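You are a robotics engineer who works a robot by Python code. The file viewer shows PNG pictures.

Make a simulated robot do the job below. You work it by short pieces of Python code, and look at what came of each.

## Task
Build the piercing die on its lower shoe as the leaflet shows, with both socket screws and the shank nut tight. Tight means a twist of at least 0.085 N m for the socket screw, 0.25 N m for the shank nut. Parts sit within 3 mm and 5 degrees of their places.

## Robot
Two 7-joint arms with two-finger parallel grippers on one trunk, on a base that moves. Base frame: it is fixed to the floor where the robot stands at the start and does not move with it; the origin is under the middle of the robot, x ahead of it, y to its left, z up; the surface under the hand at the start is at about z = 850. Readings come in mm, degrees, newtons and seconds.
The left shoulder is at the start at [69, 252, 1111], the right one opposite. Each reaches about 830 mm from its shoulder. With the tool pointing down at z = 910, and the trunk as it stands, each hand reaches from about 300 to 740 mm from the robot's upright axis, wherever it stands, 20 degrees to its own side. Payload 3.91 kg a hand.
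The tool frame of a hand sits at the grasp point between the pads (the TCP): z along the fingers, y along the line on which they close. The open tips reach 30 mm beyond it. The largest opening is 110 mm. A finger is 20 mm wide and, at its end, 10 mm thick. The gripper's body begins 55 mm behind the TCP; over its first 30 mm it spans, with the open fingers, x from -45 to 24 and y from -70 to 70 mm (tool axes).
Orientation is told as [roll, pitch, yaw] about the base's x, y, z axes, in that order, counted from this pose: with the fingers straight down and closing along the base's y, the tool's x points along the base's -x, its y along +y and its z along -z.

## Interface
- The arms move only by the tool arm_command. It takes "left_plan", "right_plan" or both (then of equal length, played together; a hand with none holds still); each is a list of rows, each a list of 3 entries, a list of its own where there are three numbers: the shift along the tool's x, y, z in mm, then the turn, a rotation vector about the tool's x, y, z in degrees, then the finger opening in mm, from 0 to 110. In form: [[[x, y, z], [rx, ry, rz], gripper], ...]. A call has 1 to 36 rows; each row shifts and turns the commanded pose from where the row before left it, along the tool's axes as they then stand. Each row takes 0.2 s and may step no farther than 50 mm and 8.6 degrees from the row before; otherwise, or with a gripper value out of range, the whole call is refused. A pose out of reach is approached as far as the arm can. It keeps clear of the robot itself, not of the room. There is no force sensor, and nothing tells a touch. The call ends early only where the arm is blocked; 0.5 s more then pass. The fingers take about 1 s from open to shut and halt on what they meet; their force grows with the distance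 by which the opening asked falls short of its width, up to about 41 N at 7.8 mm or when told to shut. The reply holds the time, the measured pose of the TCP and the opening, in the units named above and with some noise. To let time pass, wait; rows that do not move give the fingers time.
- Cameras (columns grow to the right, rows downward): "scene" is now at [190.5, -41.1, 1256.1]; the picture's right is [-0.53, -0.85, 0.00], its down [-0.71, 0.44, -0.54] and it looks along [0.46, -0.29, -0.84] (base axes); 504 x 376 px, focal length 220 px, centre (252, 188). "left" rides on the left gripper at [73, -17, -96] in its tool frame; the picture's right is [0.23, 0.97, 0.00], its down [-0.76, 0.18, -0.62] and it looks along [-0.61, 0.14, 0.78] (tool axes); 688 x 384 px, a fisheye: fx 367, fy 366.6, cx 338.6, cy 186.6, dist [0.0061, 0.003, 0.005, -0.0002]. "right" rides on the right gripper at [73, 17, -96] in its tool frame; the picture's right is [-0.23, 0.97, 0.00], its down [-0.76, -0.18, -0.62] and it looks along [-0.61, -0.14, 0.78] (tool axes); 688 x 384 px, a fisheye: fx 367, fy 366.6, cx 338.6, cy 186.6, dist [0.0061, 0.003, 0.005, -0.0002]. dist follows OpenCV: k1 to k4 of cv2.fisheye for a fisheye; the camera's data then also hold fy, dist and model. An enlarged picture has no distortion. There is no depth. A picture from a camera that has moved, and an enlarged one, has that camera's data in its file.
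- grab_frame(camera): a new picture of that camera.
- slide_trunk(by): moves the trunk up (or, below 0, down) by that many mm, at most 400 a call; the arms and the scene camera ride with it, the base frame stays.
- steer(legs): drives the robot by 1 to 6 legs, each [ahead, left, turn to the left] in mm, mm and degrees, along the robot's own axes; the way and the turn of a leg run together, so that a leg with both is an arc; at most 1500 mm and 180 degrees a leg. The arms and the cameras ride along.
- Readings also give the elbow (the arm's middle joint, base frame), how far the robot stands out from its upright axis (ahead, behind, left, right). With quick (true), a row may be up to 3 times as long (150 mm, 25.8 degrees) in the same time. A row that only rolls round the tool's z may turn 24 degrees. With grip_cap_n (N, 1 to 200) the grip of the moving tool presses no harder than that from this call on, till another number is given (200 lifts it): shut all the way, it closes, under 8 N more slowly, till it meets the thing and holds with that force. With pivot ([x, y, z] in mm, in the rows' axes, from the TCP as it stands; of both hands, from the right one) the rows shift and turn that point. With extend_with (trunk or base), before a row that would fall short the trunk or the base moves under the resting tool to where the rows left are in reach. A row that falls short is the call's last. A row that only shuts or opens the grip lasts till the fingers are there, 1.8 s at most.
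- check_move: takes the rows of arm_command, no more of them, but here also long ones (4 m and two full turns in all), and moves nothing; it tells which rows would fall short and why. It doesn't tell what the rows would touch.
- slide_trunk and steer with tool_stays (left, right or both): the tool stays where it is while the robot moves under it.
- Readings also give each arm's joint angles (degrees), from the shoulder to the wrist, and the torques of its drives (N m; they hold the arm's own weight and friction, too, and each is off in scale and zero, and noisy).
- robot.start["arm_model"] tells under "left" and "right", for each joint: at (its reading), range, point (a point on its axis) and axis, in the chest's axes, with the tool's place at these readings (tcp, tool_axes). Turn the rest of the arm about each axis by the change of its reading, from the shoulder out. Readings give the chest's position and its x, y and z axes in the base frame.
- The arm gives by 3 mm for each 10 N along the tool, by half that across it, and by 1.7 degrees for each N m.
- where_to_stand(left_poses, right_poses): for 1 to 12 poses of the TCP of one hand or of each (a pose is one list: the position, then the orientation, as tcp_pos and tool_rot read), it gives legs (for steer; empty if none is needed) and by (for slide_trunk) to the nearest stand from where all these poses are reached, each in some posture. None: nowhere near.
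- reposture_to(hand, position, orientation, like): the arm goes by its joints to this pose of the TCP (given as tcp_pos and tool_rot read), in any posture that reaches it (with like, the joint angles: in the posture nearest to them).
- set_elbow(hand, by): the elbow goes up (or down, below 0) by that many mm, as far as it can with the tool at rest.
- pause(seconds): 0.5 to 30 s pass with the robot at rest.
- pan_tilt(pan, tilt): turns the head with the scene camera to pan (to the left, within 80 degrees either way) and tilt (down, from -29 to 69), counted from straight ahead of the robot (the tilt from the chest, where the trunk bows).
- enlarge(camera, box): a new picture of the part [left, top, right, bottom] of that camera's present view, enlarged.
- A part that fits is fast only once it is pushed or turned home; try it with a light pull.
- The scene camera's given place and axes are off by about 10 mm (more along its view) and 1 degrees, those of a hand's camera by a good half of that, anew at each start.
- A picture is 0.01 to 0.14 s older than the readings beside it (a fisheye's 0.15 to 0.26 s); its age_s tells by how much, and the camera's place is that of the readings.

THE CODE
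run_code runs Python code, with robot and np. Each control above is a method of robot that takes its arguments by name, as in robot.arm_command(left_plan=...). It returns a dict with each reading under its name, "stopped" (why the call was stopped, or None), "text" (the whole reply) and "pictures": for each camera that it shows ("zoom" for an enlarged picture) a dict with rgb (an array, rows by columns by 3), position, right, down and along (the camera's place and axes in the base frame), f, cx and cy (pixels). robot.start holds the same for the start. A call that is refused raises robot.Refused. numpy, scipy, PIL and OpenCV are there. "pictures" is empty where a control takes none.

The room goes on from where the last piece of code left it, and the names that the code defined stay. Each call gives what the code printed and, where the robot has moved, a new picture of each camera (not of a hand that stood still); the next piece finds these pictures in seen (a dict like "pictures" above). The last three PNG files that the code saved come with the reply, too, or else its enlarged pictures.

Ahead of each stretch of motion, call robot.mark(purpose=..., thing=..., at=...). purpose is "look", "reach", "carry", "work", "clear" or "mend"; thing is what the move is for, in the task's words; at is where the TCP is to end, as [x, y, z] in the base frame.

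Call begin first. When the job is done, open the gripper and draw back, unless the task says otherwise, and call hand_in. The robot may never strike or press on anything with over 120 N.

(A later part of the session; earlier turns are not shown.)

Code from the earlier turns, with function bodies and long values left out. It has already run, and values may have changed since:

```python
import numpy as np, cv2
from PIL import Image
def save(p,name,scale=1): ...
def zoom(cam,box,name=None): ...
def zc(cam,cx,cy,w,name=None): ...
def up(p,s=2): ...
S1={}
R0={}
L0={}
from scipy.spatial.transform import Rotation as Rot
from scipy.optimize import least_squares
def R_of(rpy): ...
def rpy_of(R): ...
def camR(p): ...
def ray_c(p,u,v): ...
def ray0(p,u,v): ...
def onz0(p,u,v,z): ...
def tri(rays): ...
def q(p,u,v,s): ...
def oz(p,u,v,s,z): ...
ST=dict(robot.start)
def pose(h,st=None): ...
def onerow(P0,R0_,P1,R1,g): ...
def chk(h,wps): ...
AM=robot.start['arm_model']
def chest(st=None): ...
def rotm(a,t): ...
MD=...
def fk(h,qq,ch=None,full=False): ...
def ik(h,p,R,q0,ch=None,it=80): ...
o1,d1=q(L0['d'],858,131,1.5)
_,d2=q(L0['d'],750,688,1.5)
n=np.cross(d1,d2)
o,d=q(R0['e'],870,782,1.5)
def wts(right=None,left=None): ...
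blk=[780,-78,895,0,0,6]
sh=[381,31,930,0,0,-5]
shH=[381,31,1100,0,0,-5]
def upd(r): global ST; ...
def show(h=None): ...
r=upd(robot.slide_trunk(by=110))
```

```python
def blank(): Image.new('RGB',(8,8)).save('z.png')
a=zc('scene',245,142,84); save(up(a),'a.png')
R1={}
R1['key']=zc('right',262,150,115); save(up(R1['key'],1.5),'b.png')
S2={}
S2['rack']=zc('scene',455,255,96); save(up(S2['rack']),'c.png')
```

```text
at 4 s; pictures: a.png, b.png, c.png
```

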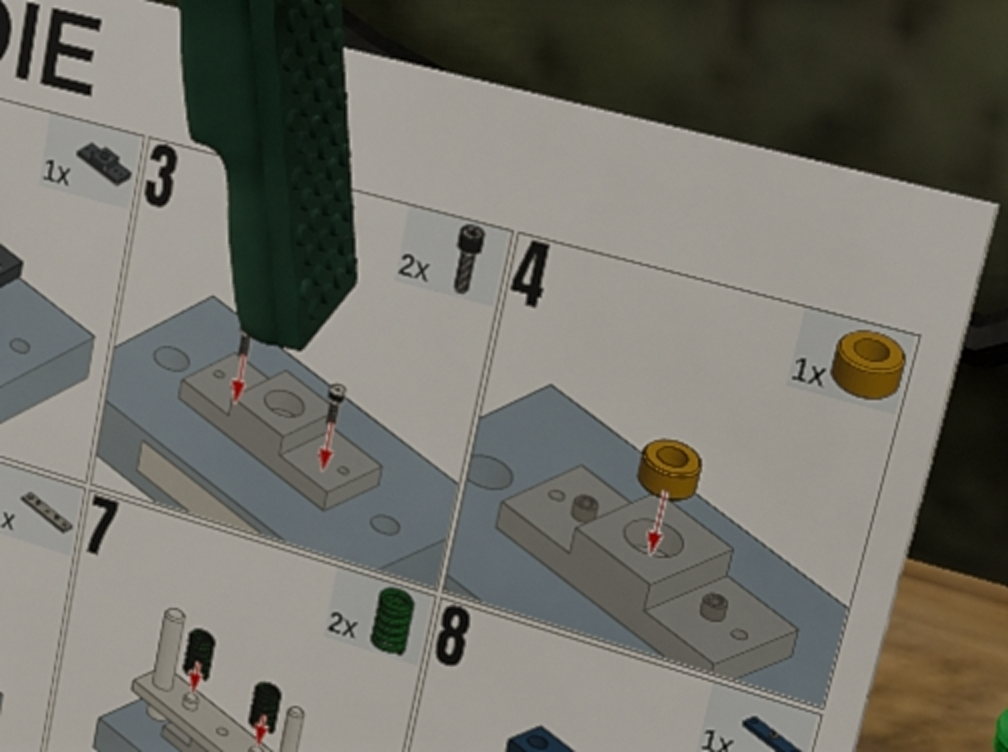

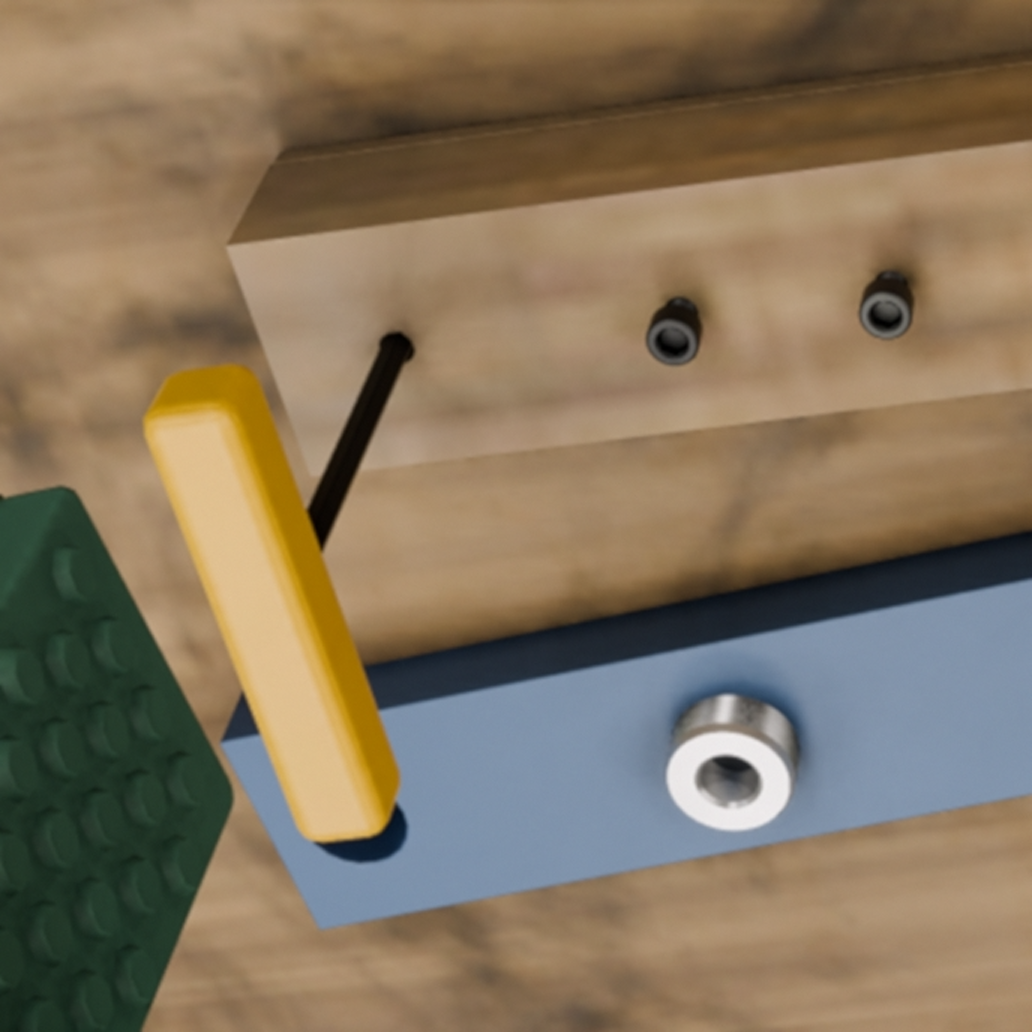

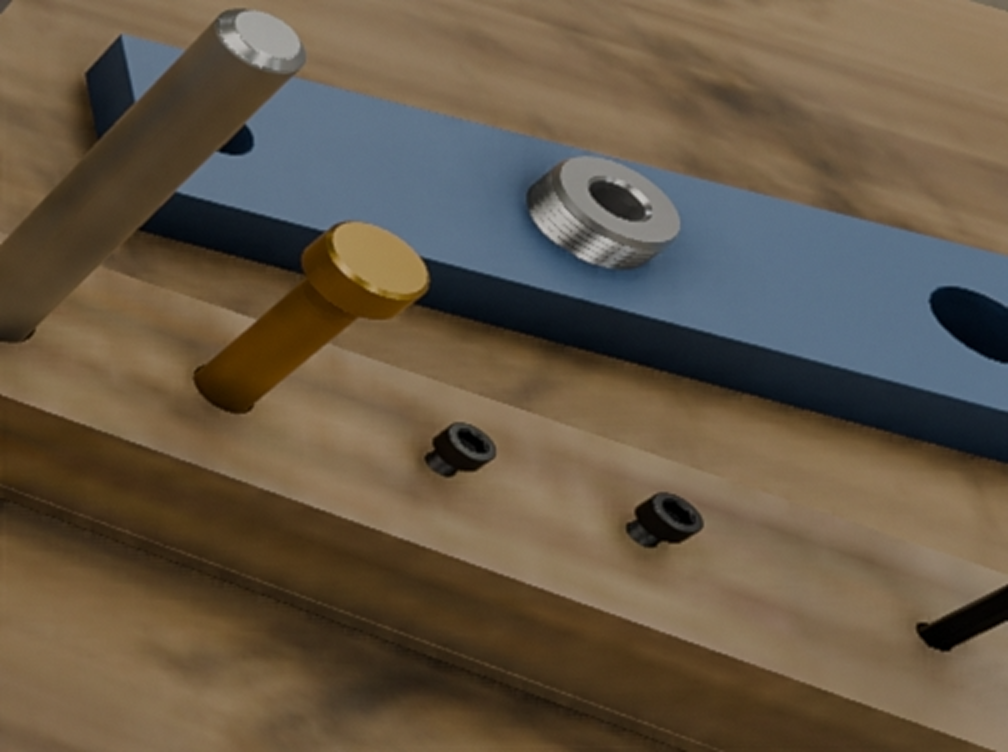

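```python
CAL={c:np.zeros(6) for c in('left','right','scene')}   # dt (cam frame, mm), dr (rad)
def campose(p,cam=None,cal=None):
    cam=cam or p['cam']; d=(cal or CAL)[cam]; R=camR(p)
    return np.array(p['position'],float)+R@d[:3], R@Rot.from_rotvec(d[3:]).as_matrix()
def ray(p,u,v):
    o,R=campose(p); return o,R@ray_c(p,u,v)
def rays(p,uv):
    o,R=campose(p); uv=np.asarray(uv,float)
    d=np.c_[(uv[:,0]-p['cx'])/p['f'],(uv[:,1]-p['cy'])/p['f'],np.ones(len(uv))]@R.T
    return o,d/np.linalg.norm(d,axis=1)[:,None]
def onz(p,u,v,z):
    o,d=ray(p,u,v); return o+d*(z-o[2])/d[2]
def onzs(p,uv,z):
    o,d=rays(p,uv); return o+d*((z-o[2])/d[:,2])[:,None]
def projc(p,c):
    c=np.asarray(c,float)
    if p.get('model')=='fisheye':
        r=np.hypot(c[...,0],c[...,1]);t=np.arctan2(r,c[...,2]);k=p['dist'];td=t*(1+k[0]*t**2+k[1]*t**4+k[2]*t**6+k[3]*t**8)
        return np.stack([p['cx']+p['f']*td*c[...,0]/r,p['cy']+p['fy']*td*c[...,1]/r],-1)
    return np.stack([p['cx']+p['f']*c[...,0]/c[...,2],p['cy']+p['f']*c[...,1]/c[...,2]],-1)
def proj(p,X):
    o,R=campose(p); return projc(p,(np.asarray(X,float)-o)@R)
STN=[1]
def tag(p,cam,stn=None):
    p['cam']=cam;p['stn']=STN[0] if stn is None else stn; return p
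for D,c,s in((R0,'right',0),(L0,'left',0),(S1,'scene',0),(R1,'right',1),(S2,'scene',1)):
    for p in D.values(): tag(p,c,s)
def zoom(cam,box,name=None):
    p=tag(robot.enlarge(camera=cam,box=[float(b) for b in box])['pictures']['zoom'],cam)
    if cam!='scene': p['tcp']=pose(cam)
    if name: save(p,name)
    return p
FR={}
def frame(cam):
    if cam not in FR or FR[cam]['stn']!=STN[0]:
        FR[cam]=tag(robot.grab_frame(camera=cam)['pictures'][cam],cam)
    return FR[cam]
def upd(r):
    global ST
    ST={k:v for k,v in r.items() if k not in('pictures',)}; STN[0]+=1
    return r
def zat(cam,X,size):
    """enlarged picture about a 3D point (or several), field about size mm"""
    f=frame(cam); X=np.atleast_2d(np.array(X,float)); o,R=campose(f); Xc=X.mean(0)
    if ((Xc-o)@R)[2]<=0: return None
    uv=proj(f,Xc); H,W=f['rgb'].shape[:2]; dist=np.linalg.norm(Xc-o)
    w=size/dist*f['f']
    if cam=='scene':
        w*= (dist/((Xc-o)@R)[2])**1.5
        w=max(w,63); u=np.clip(uv[0],w*.67,W-w*.67); v=np.clip(uv[1],w/2,H-w/2)
        return zoom(cam,[max(u-w*.67,0),max(v-w/2,0),min(u+w*.67,W),min(v+w/2,H)])
    w=max(w,40)
    if uv[1]<w/2:   # near or beyond the top edge: a flat box at the edge
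        v=max(uv[1],1); w=w+2*(v-uv[1]); u=np.clip(uv[0],w/2,W-w/2)
        return zoom(cam,[max(u-w/2,0),v-1,min(u+w/2,W),v+1])
    u=np.clip(uv[0],1,W-1); v=np.clip(uv[1],w/2,H-w/2)
    return zoom(cam,[u-1,max(v-w/2,0),u+1,min(v+w/2,H)])
def fitcirc(P):
    A=np.c_[2*P[:,:2],np.ones(len(P))];s=np.linalg.lstsq(A,(P[:,:2]**2).sum(1),rcond=None)[0]
    r=np.sqrt(s[2]+s[0]**2+s[1]**2);return s[:2],r,np.hypot(*(P[:,:2]-s[:2]).T)-r
from scipy.ndimage import map_coordinates, gaussian_filter
def rect(p,c,half,res=0.1):
    """top view of the plane z=c[2] about c; image right = -y, image down = -x"""
    n=int(2*half/res); g=(np.arange(n)+.5)*res-half
    X=np.stack([c[0]-g[:,None]+0*g[None,:],c[1]-g[None,:]+0*g[:,None],np.full((n,n),float(c[2]))],-1)
    uv=proj(p,X).astype(np.float32)-.5
    return cv2.remap(p['rgb'],uv[...,0],uv[...,1],cv2.INTER_CUBIC,borderValue=(255,0,255))
def circ(p,c,r,search=6,sign=1,arc=None,rtol=0.25,chan=None):
    """find a horizontal circle near c (radius about r). sign=1: dark inside; -1: bright inside; 0: either"""
    c=np.array(c,float); img=p['rgb'].astype(float); img=img.mean(2) if chan is None else img@np.array(chan,float)
    img=gaussian_filter(img,0.7); H,W=img.shape
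    th=np.radians(np.arange(0,360,5) if arc is None else np.arange(arc[0],arc[1],3)); e=np.c_[np.cos(th),np.sin(th),0*th]
    def samp(X):
        uv=proj(p,X)-.5; v=map_coordinates(img,[uv[...,1],uv[...,0]],order=1,cval=np.nan); return v
    if search>0:
        stp=max(min(r/8,0.5),search/25); g=np.arange(-search,search+1e-6,stp); G=np.stack(np.meshgrid(g,g,[0.]),-1).reshape(-1,3)+c
        dl=max(0.15*r if r<4 else 0.6,stp)
        dd=samp(G[:,None]+e*(r+dl))-samp(G[:,None]+e*(r-dl)); dd=np.nan_to_num(np.abs(dd) if sign==0 else dd*sign)
        sc=(np.sign(dd)*np.sqrt(np.abs(dd))).mean(1); c=G[sc.argmax()]
    for it in range(3):
        w=min(max(r*rtol,.4),1.5)*(1 if it==0 else .7); rr=r+np.linspace(-w,w,41); V=samp(c+e[:,None]*rr[None,:,None])
        g=np.gradient(V,axis=1); g=np.nan_to_num(np.abs(g) if sign==0 else g*sign); g=np.clip(g,0,None); m=g.max(1)
        gw=np.clip(g-0.5*m[:,None],0,None); ok=m>0.15*np.median(m)+1e-6
        if ok.sum()<8: return None
        re=(gw[ok]*rr).sum(1)/gw[ok].sum(1); P=c+e[ok]*re[:,None]; keep=np.ones(len(P),bool)
        for _ in range(4):
            cc,r2,res=fitcirc(P[keep]); res=np.hypot(*(P[:,:2]-cc).T)-r2; keep=np.abs(res)<max(2.5*1.48*np.median(np.abs(res)),0.03)
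        c=np.r_[cc,c[2]]; r=r2
    o,R=campose(p); d=(c-o)@R
    return dict(c=c,r=r,rms=float(res[keep].std()),n=keep.sum()/len(th),con=float(np.median(m)),d=d/np.linalg.norm(d))
F={'holeL':([388.7,118.4,885],10.2),'holeR':([373.4,-56.1,885],8.7),'thL':([384.5,67.1,885],2.9),'thR':([378.3,-4.3,885],2.9),
'bL':([773.5,-27.3,860],3.1),'bR':([785.1,-129.6,860],3.1),'bsL':([775.2,-42.2,860],3.3),'bsR':([783.4,-114.6,860],3.3),
'upS':([649,-327.6,866],8.5),'upB':([650.8,-502,866],10.3),'stB':([260.4,-486,858],10.3),'stS':([434,-514.5,858],8.5),'stC':([347,-500,858],6.3)}
F={k:[np.array(v[0],float),v[1]] for k,v in F.items()}
OBS=[]
def addobs(p,names,search=8,verbose=True,sign=1,rms=0.15):
    for k in names:
        c,r=F[k]; uv=proj(p,c);H,W=p['rgb'].shape[:2]
        if not(5<uv[0]<W-5 and 5<uv[1]<H-5): continue
        f=circ(p,c,r,search,sign)
        ok=f is not None and f['rms']<rms and f['n']>0.75 and abs(f['r']/r-1)<0.15
        if verbose and f: print(p['cam'],p['stn'],k,f['c'],'r %.2f rms %.3f n %.2f con %.1f'%(f['r'],f['rms'],f['n'],f['con']),'' if ok else 'REJ')
        if ok: OBS.append(dict(k=k,cam=p['cam'],stn=p['stn'],P=np.array(p['position'],float),R=camR(p),d=f['d'],r=f['r'],f=p['f']))
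SH=['holeL','holeR','thL','thR'];BK=['bL','bR'];BS=['bsL','bsR']
addobs(R0['shoe'],SH,search=9);addobs(L0['b'],SH,search=9);addobs(S1['shoe'],SH,search=9)
addobs(R0['blk'],BK+BS,search=7);addobs(S1['blk'],BK+BS,search=7);addobs(R0['rack'],['upS']);addobs(R0['str'],['stB','stS','stC'])
blank()
```

```text
right 0 holeL [391.24 117.43 885.  ] r 10.79 rms 0.053 n 1.00 con 4.3 
right 0 holeR [375.37 -58.3  885.  ] r 8.28 rms 0.033 n 0.99 con 4.0 
right 0 thL [386.54  65.43 885.  ] r 2.85 rms 0.026 n 1.00 con 2.0 
right 0 thR [380.06  -6.46 885.  ] r 2.84 rms 0.020 n 0.99 con 1.9 
left 0 holeL [384.17 120.15 885.  ] r 10.95 rms 0.042 n 0.99 con 4.6 
left 0 holeR [368.54 -55.02 885.  ] r 8.46 rms 0.041 n 1.00 con 6.2 
left 0 thL [379.54  68.35 885.  ] r 3.09 rms 0.041 n 0.99 con 2.4 
left 0 thR [373.15  -3.32 885.  ] r 3.06 rms 0.030 n 1.00 con 2.9 
scene 0 holeL [394.04 119.66 885.  ] r 10.74 rms 0.056 n 0.96 con 2.5 
scene 0 holeR [377.44 -55.04 885.  ] r 8.28 rms 0.072 n 1.00 con 3.6 
scene 0 thL [389.17  67.96 885.  ] r 2.86 rms 0.028 n 0.99 con 1.2 
scene 0 thR [382.36  -3.47 885.  ] r 2.88 rms 0.027 n 0.97 con 1.5 
right 0 bL [776.53 -27.1  860.  ] r 3.04 rms 0.018 n 1.00 con 1.0 
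right 0 bR [ 782.39 -129.86  860.  ] r 3.02 rms 0.014 n 1.00 con 1.0 
right 0 bsL [777.38 -42.22 860.  ] r 3.29 rms 0.021 n 0.99 con 1.0 
right 0 bsR [ 781.52 -114.72  860.  ] r 3.28 rms 0.017 n 1.00 con 1.0 
scene 0 bL [773.8  -27.02 860.  ] r 3.00 rms 0.044 n 0.99 con 0.8 
scene 0 bR [ 778.93 -128.38  860.  ] r 3.00 rms 0.032 n 1.00 con 1.0 
scene 0 bsL [774.55 -41.97 860.  ] r 3.24 rms 0.047 n 1.00 con 0.8 
scene 0 bsR [ 778.17 -113.51  860.  ] r 3.25 rms 0.046 n 1.00 con 0.9 
right 0 upS [ 651.46 -327.84  866.  ] r 8.60 rms 0.056 n 1.00 con 2.7 
right 0 stB [ 260.66 -487.09  858.  ] r 11.26 rms 0.061 n 0.99 con 5.0 
right 0 stS [ 434.86 -515.76  858.  ] r 8.63 rms 0.079 n 1.00 con 3.6 
right 0 stC [ 347.68 -501.46  858.  ] r 6.21 rms 0.076 n 1.00 con 4.6
at 4 s; pictures: z.png
```

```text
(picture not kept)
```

```python
GR={'shR':(['holeR','thR'],110),'shL':(['holeL','thL'],110),'blk':(BK+BS,140),'upS':(['upS'],70),'upB':(['upB'],70),'stB':(['stB'],70),'stS':(['stS','stC'],130)}
PIC={}
def auto(cam,groups,search=8,verbose=True):
    for g in groups:
        names,size=GR[g]; X=[F[k][0] for k in names]
        try: p=zat(cam,X,size)
        except robot.Refused as e: print(g,e);continue
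        if p is None: continue
        PIC[(cam,STN[0],g)]=p; addobs(p,names,search,verbose)
F['holeL'][1]=10.8;F['holeR'][1]=8.3;F['stB'][1]=11.2;F['upB'][1]=11
auto('right',['shR','shL','blk','upS','stB','stS'],9)
auto('left',['shR','shL','blk'],9)
auto('scene',['shR','shL','blk','upS','upB'],9)
def chest_at(x,y,hd):
    cp,cR=chest(); bx,by,bh=ST['robot x, y, heading']; Rz=rotm([0,0,1],np.radians(hd-bh))
    return Rz@(cp-[bx,by,0])+[x,y,0],Rz@cR
def family(h,ps,ch=None,n=60,seed=0):
    rs=np.random.RandomState(seed);rng=MD[h]['rng'];out=[]
    for i in range(n):
        qq,ok=ik(h,np.array(ps[:3],float),R_of(ps[3:]),rs.uniform(rng[:,0],rng[:,1]),ch)
        if ok:
            P=fk(h,qq,ch,True)[2]; out.append((np.min(np.minimum(qq-rng[:,0],rng[:,1]-qq)),qq,P[3]))
    return sorted(out,key=lambda a:-a[0])
ch=chest_at(3.6,2,40)
print('shoulder',fk('right',np.zeros(7),ch,True)[2][1])
for ps in ([780,-78,895,0,0,3],[381,31,930,0,0,-5],[381,31,1050,0,0,-5],[537,-445,1000,0,0,-5],[545,-350,915,0,0,-5]):
    print(ps)
    for m,qq,e in [a for a in family('right',ps,ch) if a[1][1]<90][:5]: print('  ',round(m),qq.round(0),e.round(0))
blank()
```

```text
right 1 holeR [377.86 -56.56 885.  ] r 8.45 rms 0.030 n 1.00 con 7.1 
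right 1 thR [382.44  -4.7  885.  ] r 3.03 rms 0.011 n 1.00 con 3.6 
right 1 holeL [393.42 119.13 885.  ] r 10.94 rms 0.038 n 1.00 con 6.7 
right 1 thL [388.83  67.19 885.  ] r 3.00 rms 0.017 n 0.99 con 3.3 
right 1 bL [780.19 -24.52 860.  ] r 3.11 rms 0.032 n 1.00 con 1.2 
right 1 bR [ 786.52 -127.43  860.  ] r 3.10 rms 0.029 n 1.00 con 1.3 
right 1 bsL [781.1  -39.64 860.  ] r 3.37 rms 0.029 n 1.00 con 1.3 
right 1 bsR [ 785.59 -112.31  860.  ] r 3.36 rms 0.025 n 1.00 con 1.3 
right 1 upS [ 655.31 -326.21  866.  ] r 9.00 rms 0.034 n 0.99 con 5.6 
right 1 stB [ 263.84 -486.34  858.  ] r 11.46 rms 0.059 n 1.00 con 9.3 
right 1 stS [ 438.49 -515.08  858.  ] r 8.99 rms 0.063 n 1.00 con 7.9 
right 1 stC [ 351.02 -500.75  858.  ] r 6.55 rms 0.045 n 0.89 con 9.5 
left 1 holeR [370.17 -55.39 885.  ] r 8.53 rms 0.032 n 0.99 con 10.0 
left 1 thR [374.75  -3.54 885.  ] r 3.13 rms 0.017 n 0.94 con 4.4 
left 1 holeL [385.71 120.19 885.  ] r 11.06 rms 0.039 n 1.00 con 10.8 
left 1 thL [381.11  68.24 885.  ] r 3.15 rms 0.015 n 1.00 con 5.7 
left 1 bL [768.41 -25.49 860.  ] r 3.18 rms 0.043 n 1.00 con 2.4 
left 1 bR [ 777.65 -131.84  860.  ] r 3.14 rms 0.226 n 0.92 con 0.2 REJ
left 1 bsL [769.29 -40.5  860.  ] r 3.42 rms 0.029 n 0.96 con 2.6 
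left 1 bsR [ 791.86 -118.51  860.  ] r 3.32 rms 0.244 n 0.94 con 0.3 REJ
scene 1 holeR [377.04 -54.91 885.  ] r 8.39 rms 0.044 n 1.00 con 5.4 
scene 1 thR [381.96  -3.33 885.  ] r 2.99 rms 0.034 n 1.00 con 2.4 
scene 1 holeL [393.72 119.94 885.  ] r 10.88 rms 0.049 n 1.00 con 4.3 
scene 1 thL [388.77  68.22 885.  ] r 2.97 rms 0.034 n 1.00 con 2.3 
scene 1 bL [773.73 -26.91 860.  ] r 2.94 rms 0.026 n 1.00 con 0.7 
scene 1 bR [ 778.94 -128.35  860.  ] r 2.94 rms 0.033 n 1.00 con 0.9 
scene 1 bsL [774.48 -41.78 860.  ] r 3.15 rms 0.047 n 1.00 con 0.7 
scene 1 bsR [ 778.16 -113.43  860.  ] r 3.19 rms 0.037 n 1.00 con 0.7 
scene 1 upS [ 649.53 -324.2   866.  ] r 9.15 rms 0.463 n 0.96 con 0.1 REJ
scene 1 upB [ 649.03 -499.38  866.  ] r 11.13 rms 0.106 n 0.69 con 3.4 REJ
shoulder [ 184.57 -177.72 1233.38]
[780, -78, 895, 0, 0, 3]
   38 [ 92.  49. -99.  40.  99. -72.  28.] [ 513. -203. 1177.]
   38 [ 87.  49. -88.  40.  91. -75.  28.] [ 510. -206. 1165.]
   32 [ 85.  10.  83.  40. -70. -83. -14.] [ 476.  -49. 1134.]
   30 [ 74.  45. -49.  40.  63. -85.  26.] [ 499. -201. 1123.]
   29 [ 82.  11.  73.  40. -60. -86. -12.] [ 474.  -55. 1120.]
[381, 31, 930, 0, 0, -5]
   10 [  51.   50.  -54.  134. -119.  104.  -66.] [ 456. -262. 1057.]
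   10 [  68.   55.  -74.  134. -114.   93.  -60.] [ 486. -259. 1115.]
   10 [ 119.   47. -132.  134. -105.   61.  -48.] [ 515. -199. 1277.]
   10 [  94.   55. -103.  134.   71.  -79.  126.] [ 510. -241. 1189.]
   10 [ 109.   52. -120.  134.   73.  -69.  129.] [ 516. -221. 1237.]
[381, 31, 1050, 0, 0, -5]
   6 [ 85.  55. -67. 138. -92. 103. -55.] [ 507. -243. 1175.]
   6 [ 121.   56. -107.  138.  -86.   81.  -55.] [ 507. -247. 1285.]
   6 [ 134.   53. -122.  138.  -83.   72.  -56.] [ 498. -240. 1332.]
   6 [ 123.   56. -110.  138.   94.  -80.  125.] [ 506. -246. 1293.]
   6 [ 76.  52. -57. 138. -94. 109. -55.] [ 500. -236. 1141.]
[537, -445, 1000, 0, 0, -5]
   41 [120.  31. 102. 103.  81.  68.  94.] [ 511. -158. 1301.]
   35 [ 135.   34.  105.  103. -112.  -54.  -81.] [ 493. -192. 1361.]
   26 [144.  36. 107. 103.  60.  47. 103.] [ 478. -216. 1388.]
   24 [ 96.  28.  95. 103.  97.  91.  94.] [ 513. -137. 1190.]
   24 [ 95.  27.  95. 103.  98.  91.  94.] [ 513. -137. 1187.]
[545, -350, 915, 0, 0, -5]
   35 [ 94.  12. 107. 109. -75. -80. -80.] [ 488.  -53. 1168.]
   35 [103.  16. 112. 109.  99.  70.  98.] [ 499.  -65. 1215.]
   32 [ 90.  11. 105. 109. 107.  83. 101.] [ 483.  -51. 1151.]
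   29 [114.  21. 118. 109.  91.  57.  97.] [ 506.  -94. 1273.]
   27 [119.  23. 120. 109. -93. -51. -83.] [ 506. -110. 1296.]
at 4 s; pictures: z.png
```

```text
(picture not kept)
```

```python
SIG={'left':(4,0.6),'right':(4,0.6),'scene':(8,1.0)}
ZPRI={'holeL':885,'holeR':885,'thL':885,'thR':885}
EXTRA=[]
def ba(obs=None,stn_t=0.25,stn_r=0.05,verbose=True,apply=True):
    obs=obs if obs is not None else OBS
    names=sorted({o['k'] for o in obs});cams=['left','right','scene'];stns=sorted({(o['cam'],o['stn']) for o in obs})
    ni={k:i for i,k in enumerate(names)};si={k:i for i,k in enumerate(stns)}
    X0=np.array([F[k][0] for k in names])
    ci=np.array([cams.index(o['cam']) for o in obs]);ki=np.array([ni[o['k']] for o in obs]);sj=np.array([si[(o['cam'],o['stn'])] for o in obs])
    P=np.array([o['P'] for o in obs]);R=np.array([o['R'] for o in obs]);D=np.array([o['d'] for o in obs])
    sw=np.array([2.0 if s[0]=='scene' else 1. for s in stns])
    def un(x): 
        c=x[:18].reshape(3,6).copy();c[:,3:]=np.radians(c[:,3:]);s=x[18+3*len(names):].reshape(-1,6)
        return c,x[18:18+3*len(names)].reshape(-1,3),s
    def geo(x):
        c,X,s=un(x)
        o=P+np.einsum('nij,nj->ni',R,c[ci,:3])+s[sj,:3]
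        d=np.einsum('nij,nj->ni',R,Rot.from_rotvec(c[ci,3:]).apply(D));d=Rot.from_rotvec(np.radians(s[sj,3:])).apply(d)
        v=X[ki]-o;return v-d*(v*d).sum(1)[:,None],np.linalg.norm(v,axis=1)
    def res(x):
        c,X,s=un(x);e,L=geo(x)
        out=[(e/(0.04+L[:,None]*1.5e-4)).ravel()]
        for i,cn in enumerate(cams): out+= [c[i,:3]/SIG[cn][0],np.degrees(c[i,3:])/SIG[cn][1]]
        out+=[(s[:,:3]/stn_t/sw[:,None]).ravel(),(s[:,3:]/stn_r/sw[:,None]).ravel(),((X-X0)/30).ravel()]
        for grp in (SH,BK+BS,['upS','upB'],['stB','stS','stC']):
            g=[ni[k] for k in grp if k in ni]
            if len(g)>1: out.append((X[g,2]-X[g,2].mean())/0.05)
        g=[ni[k] for k in SH if k in ni]
        if g: out.append([(X[g,2].mean()-885)/4])
        for fn in EXTRA: out.append(fn({cn:c[i] for i,cn in enumerate(cams)}))
        return np.concatenate(out)
    x0=np.r_[np.concatenate([np.r_[CAL[c][:3],np.degrees(CAL[c][3:])] for c in cams]),X0.ravel(),np.zeros(6*len(stns))]
    sol=least_squares(res,x0,loss='soft_l1',f_scale=2.);c,X,s=un(sol.x);e,L=geo(sol.x)
    sd=np.sqrt(np.diag(np.linalg.inv(sol.jac.T@sol.jac)))
    if verbose:
        print('cost %.1f n %d rms %.3f max %.3f'%(sol.cost,len(obs),np.sqrt((e**2).sum(1).mean()),np.linalg.norm(e,axis=1).max()))
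        for i,cn in enumerate(cams): print(cn,c[i,:3],np.degrees(c[i,3:]),'sd',sd[6*i:6*i+6])
        if verbose>1:
            for k in names: print(' ',k,X[ni[k]],'sd',sd[18+3*ni[k]:21+3*ni[k]])
            for k in stns: print(' ',k,s[si[k]])
    if apply:
        for i,cn in enumerate(cams): CAL[cn]=c[i]
        for k in names: F[k][0]=X[ni[k]].copy()
ba(verbose=2); blank()
```

```text
cost 12.2 n 50 rms 0.046 max 0.149
left [-1.5   0.98  1.77] [ 0.05 -0.02 -0.1 ] sd [2.78 2.68 2.52 0.18 0.26 0.29]
right [ 1.42  1.55 -2.01] [ 0.62 -0.32 -0.3 ] sd [2.76 2.77 2.58 0.17 0.24 0.28]
scene [-2.01  4.03 -5.7 ] [-0.17 -0.03 -0.4 ] sd [2.79 2.6  2.66 0.17 0.25 0.26]
  bL [771.01 -27.15 857.02] sd [3.09 3.72 2.97]
  bR [ 777.56 -129.57  857.02] sd [3.16 3.75 2.97]
  bsL [771.95 -42.2  857.02] sd [3.09 3.72 2.97]
  bsR [ 776.59 -114.5   857.02] sd [3.14 3.75 2.97]
  holeL [386.89 118.6  883.06] sd [3.01 2.81 2.41]
  holeR [371.49 -57.39 883.07] sd [2.83 2.73 2.41]
  stB [ 256.3  -490.37  857.45] sd [3.8  3.12 3.77]
  stC [ 344.14 -504.27  857.45] sd [3.87 3.11 3.77]
  stS [ 431.84 -518.04  857.45] sd [4.02 3.19 3.77]
  thL [382.34  66.59 883.07] sd [2.92 2.77 2.41]
  thR [376.04  -5.39 883.07] sd [2.85 2.74 2.41]
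  upS [ 648.02 -327.93  864.19] sd [3.5  3.41 3.06]
  ('left', 0) [ 0.26 -0.03  0.05 -0.01 -0.07  0.01]
  ('left', 1) [-0.25  0.03 -0.05  0.01  0.07 -0.01]
  ('right', 0) [-0.04  0.18  0.02  0.01 -0.08  0.05]
  ('right', 1) [ 0.05 -0.17 -0.01 -0.01  0.09 -0.05]
  ('scene', 0) [-0.04 -0.05 -0.11 -0.    0.02  0.  ]
  ('scene', 1) [ 0.01  0.04  0.12 -0.   -0.02 -0.  ]
at 4 s; pictures: z.png
```

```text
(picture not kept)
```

```python
def ik_elb(h,ps,q0,ch,ez):
    """solution with the elbow at height ez, continuing from q0"""
    p=np.array(ps[:3],float);R=R_of(ps[3:]);rng=MD[h]['rng']
    def f(x):
        pp,RR,P,A=fk(h,x,ch,True)
        return np.r_[(pp-p),Rot.from_matrix(R@RR.T).as_rotvec()*300,(P[3,2]-ez)*0.05]
    s=least_squares(f,np.clip(q0,rng[:,0]+.1,rng[:,1]-.1),bounds=(rng[:,0],rng[:,1]))
    return s.x,np.linalg.norm(s.fun[:6]),fk(h,s.x,ch,True)[2][3]
for hd in (12,20):
  ch=chest_at(3.6,2,hd);print('heading',hd)
  for nm,ps,ez in (('shoe',[379,31,930,0,0,-5],1230),('shoe+20',[379,31,930,0,0,15],1230),('shoeH',[387,118,1120,0,0,-5],1350),('key',[535,-447,1000,0,0,-5],1230),('pil',[555,-196,1040,0,0,-5],1280),('strip',[344,-504,885,0,0,-9],1200),('up',[648,-415,885,0,0,0],1200),('bush',[260,-66,885,0,0,0],1230),('nut',[277,-355,900,0,0,0],1200)):
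    qq,e,E=ik_elb('right',ps,[90,50,-90,100,90,-75,60],ch,ez);print('  ',nm,qq.round(0),round(e,1),E.round(0))
blank()
```

```text
heading 12
   shoe [ 105.   19. -112.  109.   84.  -70.  108.] 0.0 [ 413. -255. 1230.]
   shoe+20 [ 105.   19. -112.  109.   84.  -70.   88.] 0.0 [ 413. -255. 1230.]
   shoeH [ 125.    7. -101.   94.  111.  -81.  100.] 0.0 [ 388. -188. 1350.]
   key [104.  78. -98.  88.  90. -82.  27.] 0.0 [ 241. -534. 1230.]
   pil [ 118.   50. -110.   95.   98.  -80.   59.] 0.0 [ 354. -425. 1280.]
   strip [ 115.  108. -127.  113.   76.  -67.   29.] 0.0 [  71. -574. 1200.]
   up [ 100.   47. -123.   44.  116.  -64.    4.] 0.0 [ 366. -410. 1200.]
   bush [ 107.   24. -129.  136.   62.  -62.  130.] 0.0 [ 410. -287. 1230.]
   nut [ 115.  105. -135.  141.   60.  -72.   55.] 0.0 [  89. -574. 1200.]
heading 20
   shoe [ 105.   28. -113.  116.   81.  -70.  114.] 0.0 [ 446. -250. 1230.]
   shoe+20 [ 105.   28. -113.  116.   81.  -70.   94.] 0.0 [ 446. -250. 1230.]
   shoeH [ 126.   16. -102.  102.  110.  -81.  107.] 0.0 [ 422. -186. 1350.]
   key [101.  92. -95.  95.  89. -83.  28.] 0.0 [ 242. -537. 1230.]
   pil [ 124.   63. -116.  103.   97.  -80.   63.] 0.0 [ 369. -437. 1280.]
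   strip [ 110.  123. -122.  115.   74.  -67.   26.] 0.0 [  67. -558. 1200.]
   up [  96.   64. -111.   58.  103.  -65.   12.] 0.0 [ 367. -442. 1200.]
   bush [ 107.   29. -133.  141.   57.  -63.  139.] 0.0 [ 445. -258. 1230.]
   nut [ 109.  121. -131.  144.   58.  -72.   50.] 3.3 [  75. -559. 1200.]
at 4 s; pictures: z.png
```

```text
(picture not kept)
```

```python
ch=chest_at(3.6,2,40)
q0=np.array(ST['right_joint angles'])
pre=[690,-70,1120,0,0,3]
for ez in (1300,):
    qa,e,E=ik_elb('right',pre,[90,50,-90,100,90,-75,60],ch,ez);print(qa,e,E)
    qb=qa.copy();qb[4]-=180;qb[5]*=-1;qb[6]-=180
    for qt in (qa,qb):
        for s in np.linspace(0,1,7):
            p,R,P,A=fk('right',q0+(qt-q0)*s,ch,True);print('  ',p.round(0),R[:,2],P[3].round(0))
        print()
# left hand rest pose (robot frame), camera toward the shoe
def lookR(bearing,lean): return rotm([0,0,1],np.radians(bearing))@R_of([0,-lean,0])
for P1,b,l in (([300,400,1120],-85,25),([330,400,1100],-85,25),([330,380,1080],-85,25),([360,400,1080],-90,25)):
    print(P1,chk('left',[list(P1)+list(rpy_of(lookR(b,l)))]), ik_elb('left',list(P1)+list(rpy_of(lookR(b,l))),ST['left_joint angles'],chest(),1150))
blank()
```

```text
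[ 132.41   64.98 -117.05   82.1   101.64  -90.73   51.41] 7.254973853366868e-13 [ 487.29 -302.64 1300.  ]
   [ 433.   43. 1308.] [-0. -0. -1.] [ 391. -263. 1482.]
   [ 500.   32. 1396.] [-0.09  0.76 -0.64] [ 360. -368. 1445.]
   [ 635.  -65. 1477.] [0.3  0.95 0.08] [ 352. -434. 1368.]
   [ 776. -177. 1412.] [0.78 0.58 0.24] [ 376. -446. 1287.]
   [ 839. -168. 1243.] [ 0.89  0.37 -0.26] [ 421. -413. 1239.]
   [ 789.  -88. 1123.] [ 0.52  0.3  -0.8 ] [ 467. -357. 1243.]
   [ 690.  -70. 1120.] [ 0. -0. -1.] [ 487. -303. 1300.]

   [ 433.   43. 1308.] [-0. -0. -1.] [ 391. -263. 1482.]
   [ 533.  -82. 1331.] [ 0.08  0.17 -0.98] [ 360. -368. 1445.]
   [ 589. -184. 1283.] [ 0.06  0.32 -0.95] [ 352. -434. 1368.]
   [ 622. -208. 1195.] [-0.04  0.42 -0.91] [ 376. -446. 1287.]
   [ 642. -160. 1121.] [-0.15  0.41 -0.9 ] [ 421. -413. 1239.]
   [ 659.  -97. 1093.] [-0.16  0.26 -0.95] [ 467. -357. 1243.]
   [ 690.  -70. 1120.] [ 0.  0. -1.] [ 487. -303. 1300.]

[300, 400, 1120] every row is in reach (array([ 170.  ,  102.65, -136.57,  123.74,  111.91,  -97.73,  -52.7 ]), np.float64(0.10591169640525659), array([  25.23,  581.28, 1176.38]))
[330, 400, 1100] every row is in reach (array([ 170.  ,   96.67, -144.62,  119.33,  111.4 ,  -89.32,  -56.69]), np.float64(0.2507675840716635), array([  40.39,  584.6 , 1203.91]))
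[330, 380, 1080] every row is in reach (array([ 167.45,   95.06, -147.  ,  122.26,  110.04,  -83.37,  -55.07]), np.float64(0.32957294041530244), array([  43.41,  584.98, 1210.48]))
[360, 400, 1080] every row is in reach (array([ 30.64,  73.36,  -1.61, 112.87, 103.75, -98.88, -60.2 ]), np.float64(1.6283948788626773e-11), array([  83.08,  570.66, 1150.  ]))
at 4 s; pictures: scene, z.png
```

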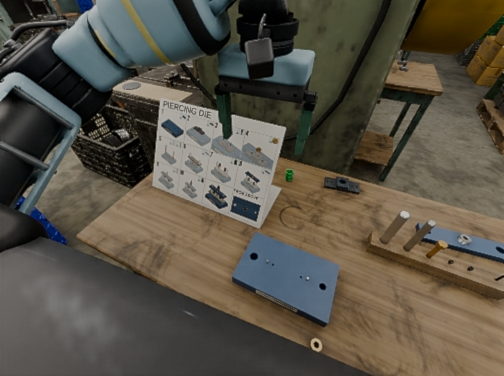

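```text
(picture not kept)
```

```python
from scipy.spatial.transform import Slerp
GRIP={'left':110.,'right':110.}
def W(p,yaw=None,g=None,R=None,rpy=None):
    if R is None and rpy is not None: R=R_of(rpy)
    if R is None and yaw is not None: R=R_of([0,0,yaw])
    return dict(p=np.array(p,float),R=R,g=g)
def plan(h,wps,v=40,w=8.0,vend=None,start=None,rnd=0,g0=None):
    """rows through way points; corners rounded by rnd mm; speeds v mm and w degrees a row; eases in and out"""
    P,R=start or pose(h); g=GRIP[h] if g0 is None else g0; Ps=[P];Rs=[R];Gs=[g]
    for k in wps:
        P1=k['p'];R1=R if k['R'] is None else k['R'];g1=g if k['g'] is None else k['g']
        rv=Rot.from_matrix(R.T@R1).as_rotvec();n=max(2,int(max(np.linalg.norm(P1-P)/v,np.degrees(np.linalg.norm(rv))/w,abs(g1-g)/25)*40))
        for s in np.arange(1,n+1)/n: Ps.append(P+(P1-P)*s);Rs.append(R@Rot.from_rotvec(rv*s).as_matrix());Gs.append(g+(g1-g)*s)
        P,R,g=P1,R1,g1
    Ps=np.array(Ps);Gs=np.array(Gs);N=len(Ps)-1
    if rnd>0 and len(wps)>1:
        m=min(int(rnd/v*40),N-1);ext=np.r_[2*Ps[0]-Ps[m:0:-1],Ps,2*Ps[-1]-Ps[-2:-m-2:-1]];kk=np.ones(2*m+1)/(2*m+1)
        Ps=np.stack([np.convolve(ext[:,i],kk,'valid') for i in range(3)],1)
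    T=N/40.
    if T<=1: prof=[1.]
    elif T<=3: prof=[1.]*int(np.ceil(T))
    else:
        a=[.5];b=[.65,.3] if vend is None else list(vend); prof=a+[1.]*max(0,int(np.ceil(T-sum(a)-sum(b))))+b
    idx=np.round(np.cumsum(prof)/sum(prof)*N).astype(int);rows=[];i0=0
    for i in idx:
        rows.append(onerow(Ps[i0],Rs[i0],Ps[i],Rs[i],np.clip(Gs[i],0,110)));i0=i
    return rows
LOG=[]
def run(h,rows,**kw):
    for i in range(0,len(rows),36):
        r=upd(robot.arm_command(**{h+'_plan':rows[i:i+36]},**kw));GRIP[h]=rows[min(i+35,len(rows)-1)][2]
        LOG.append(dict(ST))
        if r['stopped']: print('STOPPED',r['stopped']);print(r['text']);return False
    return True
def check(h,rows):
    return robot.check_move(**{h+'_plan':rows[:36]})['text']
def go(h,wps,force=False,kw={},**k):
    rows=plan(h,wps,**k);t=check(h,rows)
    if 'every row is in reach' not in t and not force: print('NOT RUN:',t);return False
    return run(h,rows,**kw)
robot.mark(purpose="clear", thing="room over the lower shoe", at=[370,320,1100])
go('left',[W([370,320,1100],R=lookR(-88,35))]);show()
auto('left',['shR','shL','blk'],5)
ba(verbose=2);blank()
```

```text
left [371.8, 319.7, 1099.9] [0.7, -35.3, -88.4] g 110.1 q [81.8, 82.4, -61.7, 117.7, 118.6, -75.4, -55.5] tq [8.53, 4.67, 7.07, 0.69, 0.55, 0.24, 0.13]
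right [357.1, -241.9, 1310.0] [0.0, -0.2, 0.1] g 109.9 q [-3.8, 139.9, 45.7, 108.1, -40.6, 89.1, -133.9] tq [10.67, 5.44, 4.88, -4.75, 0.09, -0.02, 0.0]
t 6.8 base [3.5, 2.0, -0.0] chest [7.9, -1.2, 1237.6] [ 0.97  0.   -0.24] stopped None
left 2 holeR [373.28 -65.02 883.07] r 8.62 rms 0.094 n 1.00 con 6.4 
left 2 thR [378.61 -10.76 883.07] r 2.79 rms 0.282 n 0.82 con 0.1 REJ
left 2 holeL [389.   111.83 883.06] r 11.14 rms 0.081 n 1.00 con 12.0 
left 2 thL [382.13  61.63 883.07] r 3.10 rms 0.244 n 0.92 con 0.1 REJ
left 2 bL [769.63 -30.81 857.02] r 2.95 rms 0.315 n 0.81 con 4.8 REJ
left 2 bR [ 782.11 -125.96  857.02] r 2.92 rms 0.300 n 0.82 con 0.0 REJ
left 2 bsL [766.45 -36.99 857.02] r 3.49 rms 0.298 n 0.65 con 2.3 REJ
left 2 bsR [ 773.55 -119.47  857.02] r 3.39 rms 0.323 n 0.83 con 0.0 REJ
cost 13.2 n 52 rms 0.046 max 0.143
left [-4.55 -0.3  -0.22] [ 0.05 -0.03 -0.01] sd [1.35 1.99 1.46 0.08 0.23 0.19]
right [-1.36  1.02 -3.37] [ 0.62 -0.4  -0.24] sd [1.87 2.39 2.08 0.12 0.21 0.22]
scene [ 0.18  5.16 -7.63] [-0.17  0.03 -0.33] sd [1.75 2.17 1.67 0.12 0.21 0.2 ]
  bL [768.93 -30.8  858.1 ] sd [1.54 1.89 2.64]
  bR [ 775.31 -133.12  858.09] sd [1.88 2.05 2.64]
  bsL [769.84 -45.84 858.1 ] sd [1.58 1.91 2.64]
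  bsR [ 774.36 -118.07  858.09] sd [1.83 2.02 2.64]
  holeL [385.41 115.36 884.3 ] sd [0.82 0.93 2.17]
  holeR [369.73 -60.34 884.31] sd [1.24 1.19 2.17]
  stB [ 253.87 -492.97  858.19] sd [3.04 2.19 3.64]
  stC [ 341.7  -507.02  858.18] sd [3.12 2.1  3.64]
  stS [ 429.39 -520.95  858.18] sd [3.26 2.08 3.64]
  thL [380.77  63.43 884.31] sd [0.9  0.99 2.17]
  thR [374.36  -8.43 884.31] sd [1.07 1.1  2.17]
  upS [ 645.69 -331.11  865.15] sd [2.64 2.03 2.77]
  ('left', 0) [ 0.27 -0.01  0.09 -0.01 -0.07  0.01]
  ('left', 1) [-0.23  0.01 -0.08  0.01  0.06 -0.02]
  ('left', 2) [-0.01  0.01 -0.02  0.    0.    0.01]
  ('right', 0) [-0.07  0.16  0.05  0.01 -0.08  0.05]
  ('right', 1) [ 0.06 -0.16 -0.04 -0.02  0.09 -0.05]
  ('scene', 0) [-0.08 -0.07 -0.06 -0.    0.02  0.  ]
  ('scene', 1) [ 0.05  0.06  0.06  0.   -0.02 -0.  ]
at 7 s; pictures: scene, left, z.png
```

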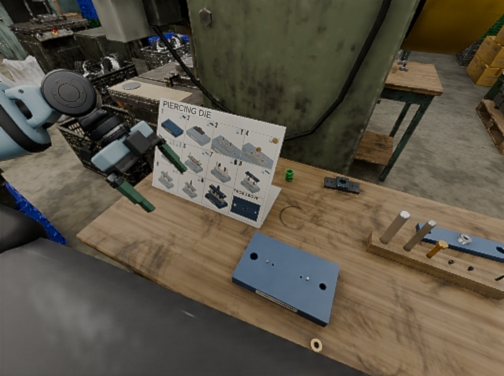

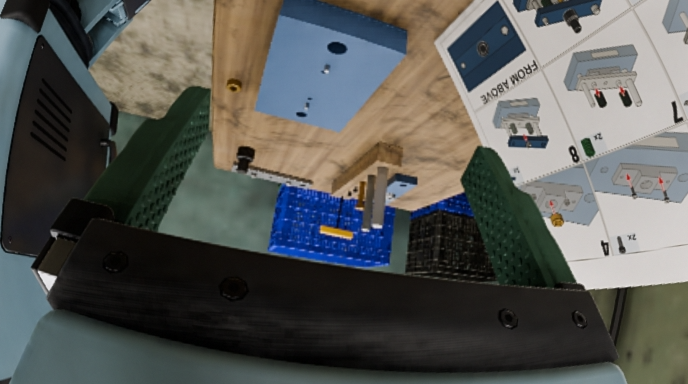

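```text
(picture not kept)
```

```python
L2={}
for nm,X,s in (('key',[535,-447,960],200),('nut',[277,-355,875],110),('bush',[260,-68,858],70),('rack',[555,-260,940],220),('shoe',[378,28,885],260)):
    L2[nm]=zat('left',X,s)
S3={nm:zat('scene',X,s) for nm,X,s in (('bush',[260,-68,858],70),('spr',[740,108,870],80),('blk',[772,-82,860],140))}
robot.mark(purpose="reach", thing="die block", at=[772,-82,895])
r=upd(robot.steer(legs=[[0,0,40]]));show()
r=upd(robot.pan_tilt(pan=-25,tilt=52));print(r['pictures']['scene']['position'],r['pictures']['scene']['along'])
blank()
```

```text
left [84.7, 484.2, 1099.1] [0.2, -35.3, -48.7] g 110.1 q [81.8, 82.2, -61.7, 117.6, 118.6, -75.5, -55.3] tq [9.13, 4.41, 7.02, 0.25, 0.48, 0.1, 0.12]
right [431.1, 40.0, 1310.7] [0.0, -0.1, 39.3] g 109.9 q [-3.9, 139.9, 45.7, 108.1, -40.6, 89.2, -133.9] tq [10.95, 4.45, 4.84, -4.44, 0.09, -0.09, 0.0]
t 9.1 base [1.1, 1.1, 39.4] chest [6.2, 4.7, 1236.5] [ 0.75  0.62 -0.24] stopped None
Traceback (most recent call last):
  File "code24", line 8, in <module>
    r=upd(robot.pan_tilt(pan=-25,tilt=52));print(r['pictures']['scene']['position'],r['pictures']['scene']['along'])
                                                 ~~~~~~~~~~~~~^^^^^^^^^
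KeyError: 'scene'
at 11 s; pictures: scene, right, left, 100_zoom.png, 101_zoom.png, 102_zoom.png
```

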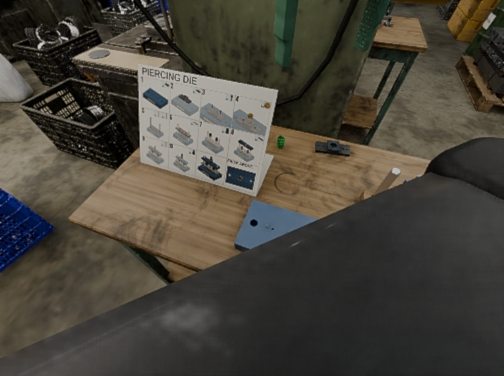

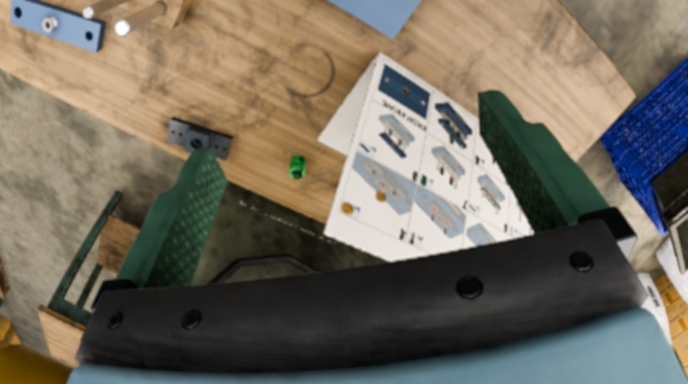

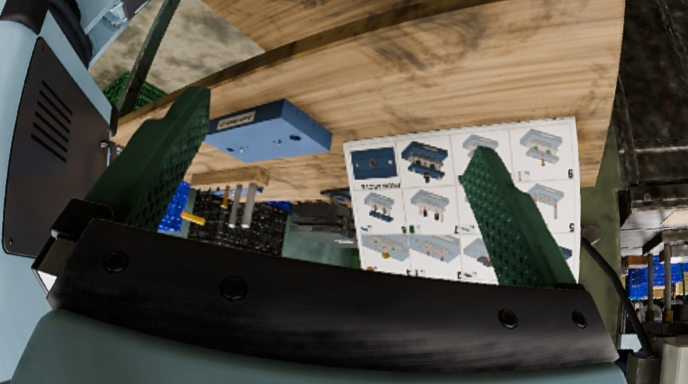

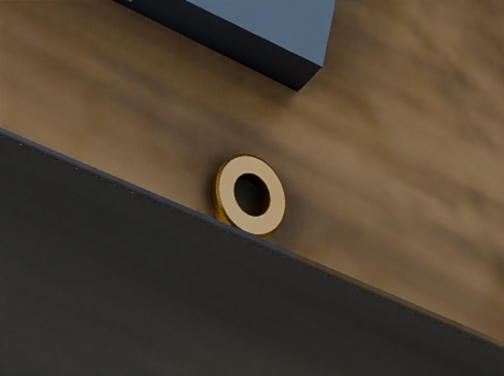

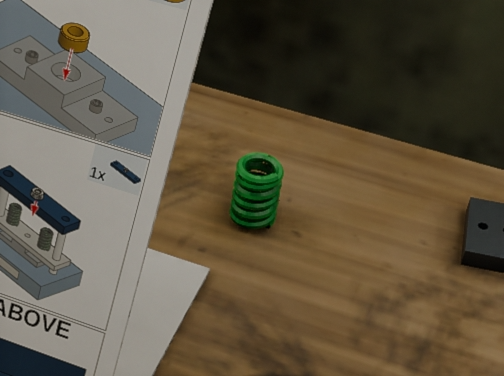

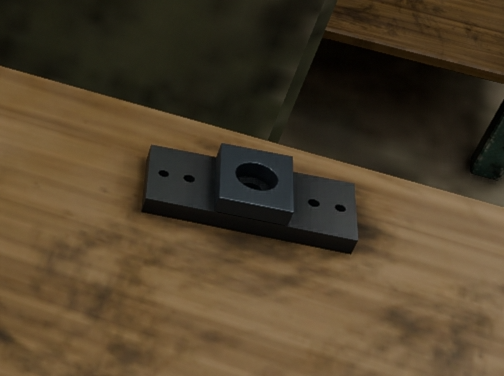

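```python
n0=len(OBS)
auto('right',['shR','shL','blk','upS','upB'],7)
auto('left',['shR','shL'],7)
auto('scene',['shL','blk'],7)
ba(verbose=2,apply=False)
R4={'spr':zat('right',[745,150,870],200)}
save(R4['spr'],'a.png');save(PIC[('right',STN[0],'blk')],'b.png');save(PIC[('left',STN[0],'shL')],'c.png')
```

```text
right 4 holeR [367.32 -62.47 884.31] r 8.44 rms 0.034 n 0.72 con 4.7 REJ
right 4 thR [372.02 -10.31 884.31] r 2.94 rms 0.022 n 0.96 con 2.4 
right 4 holeL [383.16 114.   884.3 ] r 11.01 rms 0.038 n 1.00 con 7.1 
right 4 thL [378.48  61.93 884.31] r 3.10 rms 0.017 n 1.00 con 3.3 
right 4 bL [767.85 -33.29 858.1 ] r 3.11 rms 0.023 n 0.92 con 1.3 
right 4 bR [ 774.5  -136.19  858.09] r 3.12 rms 0.028 n 0.94 con 2.3 
right 4 bsL [768.82 -48.4  858.1 ] r 3.39 rms 0.033 n 0.99 con 1.3 
right 4 bsR [ 773.51 -121.06  858.09] r 3.38 rms 0.028 n 1.00 con 2.0 
right 4 upS [ 644.12 -336.07  865.15] r 9.03 rms 0.056 n 1.00 con 8.4 
right 4 upB [ 644.53 -509.01  866.  ] r 11.05 rms 0.562 n 1.00 con 0.2 REJ
left 4 holeR [369.53 -57.9  884.31] r 8.47 rms 0.074 n 0.93 con 3.6 
left 4 thR [374.19  -6.73 884.31] r 3.08 rms 0.054 n 1.00 con 1.9 
left 4 holeL [385.54 115.6  884.3 ] r 10.97 rms 0.077 n 0.97 con 4.2 
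left 4 thL [380.78  64.26 884.31] r 3.11 rms 0.027 n 0.96 con 2.0 
scene 4 holeL [385.46 115.04 884.3 ] r 10.89 rms 0.051 n 0.97 con 4.0 
scene 4 thL [380.84  63.2  884.31] r 2.95 rms 0.031 n 1.00 con 2.1 
scene 4 bL [768.75 -31.07 858.1 ] r 2.94 rms 0.038 n 1.00 con 0.6 
scene 4 bR [ 774.98 -133.3   858.09] r 2.99 rms 0.033 n 1.00 con 0.9 
scene 4 bsL [769.59 -46.12 858.1 ] r 3.21 rms 0.036 n 1.00 con 0.6 
scene 4 bsR [ 774.02 -118.26  858.09] r 3.19 rms 0.041 n 1.00 con 0.7 
cost 24.7 n 70 rms 0.064 max 0.205
left [-4.03 -0.39 -0.19] [ 0.04 -0.03 -0.3 ] sd [0.76 1.56 1.24 0.06 0.1  0.09]
right [-3.97  0.38 -1.37] [ 0.39 -0.01 -0.32] sd [0.66 1.75 1.26 0.08 0.07 0.09]
scene [ 1.52  6.31 -8.63] [-0.03 -0.13 -0.54] sd [0.8  1.65 1.32 0.09 0.09 0.1 ]
  bL [768.63 -29.65 860.18] sd [1.15 0.93 1.61]
  bR [ 775.32 -131.73  860.17] sd [1.26 0.96 1.61]
  bsL [769.6  -44.66 860.18] sd [1.16 0.93 1.61]
  bsR [ 774.32 -116.72  860.17] sd [1.25 0.95 1.61]
  holeL [385.61 114.86 884.04] sd [0.55 0.6  1.49]
  holeR [370.67 -61.16 884.05] sd [0.68 0.62 1.49]
  stB [ 257.53 -492.95  857.28] sd [1.22 1.46 2.8 ]
  stC [ 345.11 -506.65  857.28] sd [1.25 1.5  2.8 ]
  stS [ 432.66 -520.25  857.28] sd [1.4  1.55 2.8 ]
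  thL [381.2   62.85 884.04] sd [0.58 0.59 1.49]
  thR [375.1   -9.16 884.04] sd [0.63 0.6  1.49]
  upS [ 645.78 -329.43  867.85] sd [1.29 1.01 1.61]
  ('left', 0) [ 0.33 -0.09  0.03 -0.02 -0.09  0.01]
  ('left', 1) [-0.29  0.08 -0.02  0.02  0.04 -0.03]
  ('left', 2) [ 0.01 -0.11 -0.    0.01 -0.    0.09]
  ('left', 4) [-0.09  0.08 -0.03 -0.    0.03 -0.06]
  ('right', 0) [ 0.    0.41  0.2   0.02 -0.06  0.05]
  ('right', 1) [-0.03 -0.24 -0.04 -0.01  0.16 -0.06]
  ('right', 4) [ 0.1  -0.07 -0.14  0.02 -0.03  0.  ]
  ('scene', 0) [ 0.11  0.03 -0.09  0.02  0.    0.  ]
  ('scene', 1) [ 0.09 -0.04  0.06  0.    0.    0.  ]
  ('scene', 4) [-0.24  0.01  0.06 -0.02 -0.    0.  ]
at 11 s; pictures: a.png, b.png, c.png
```

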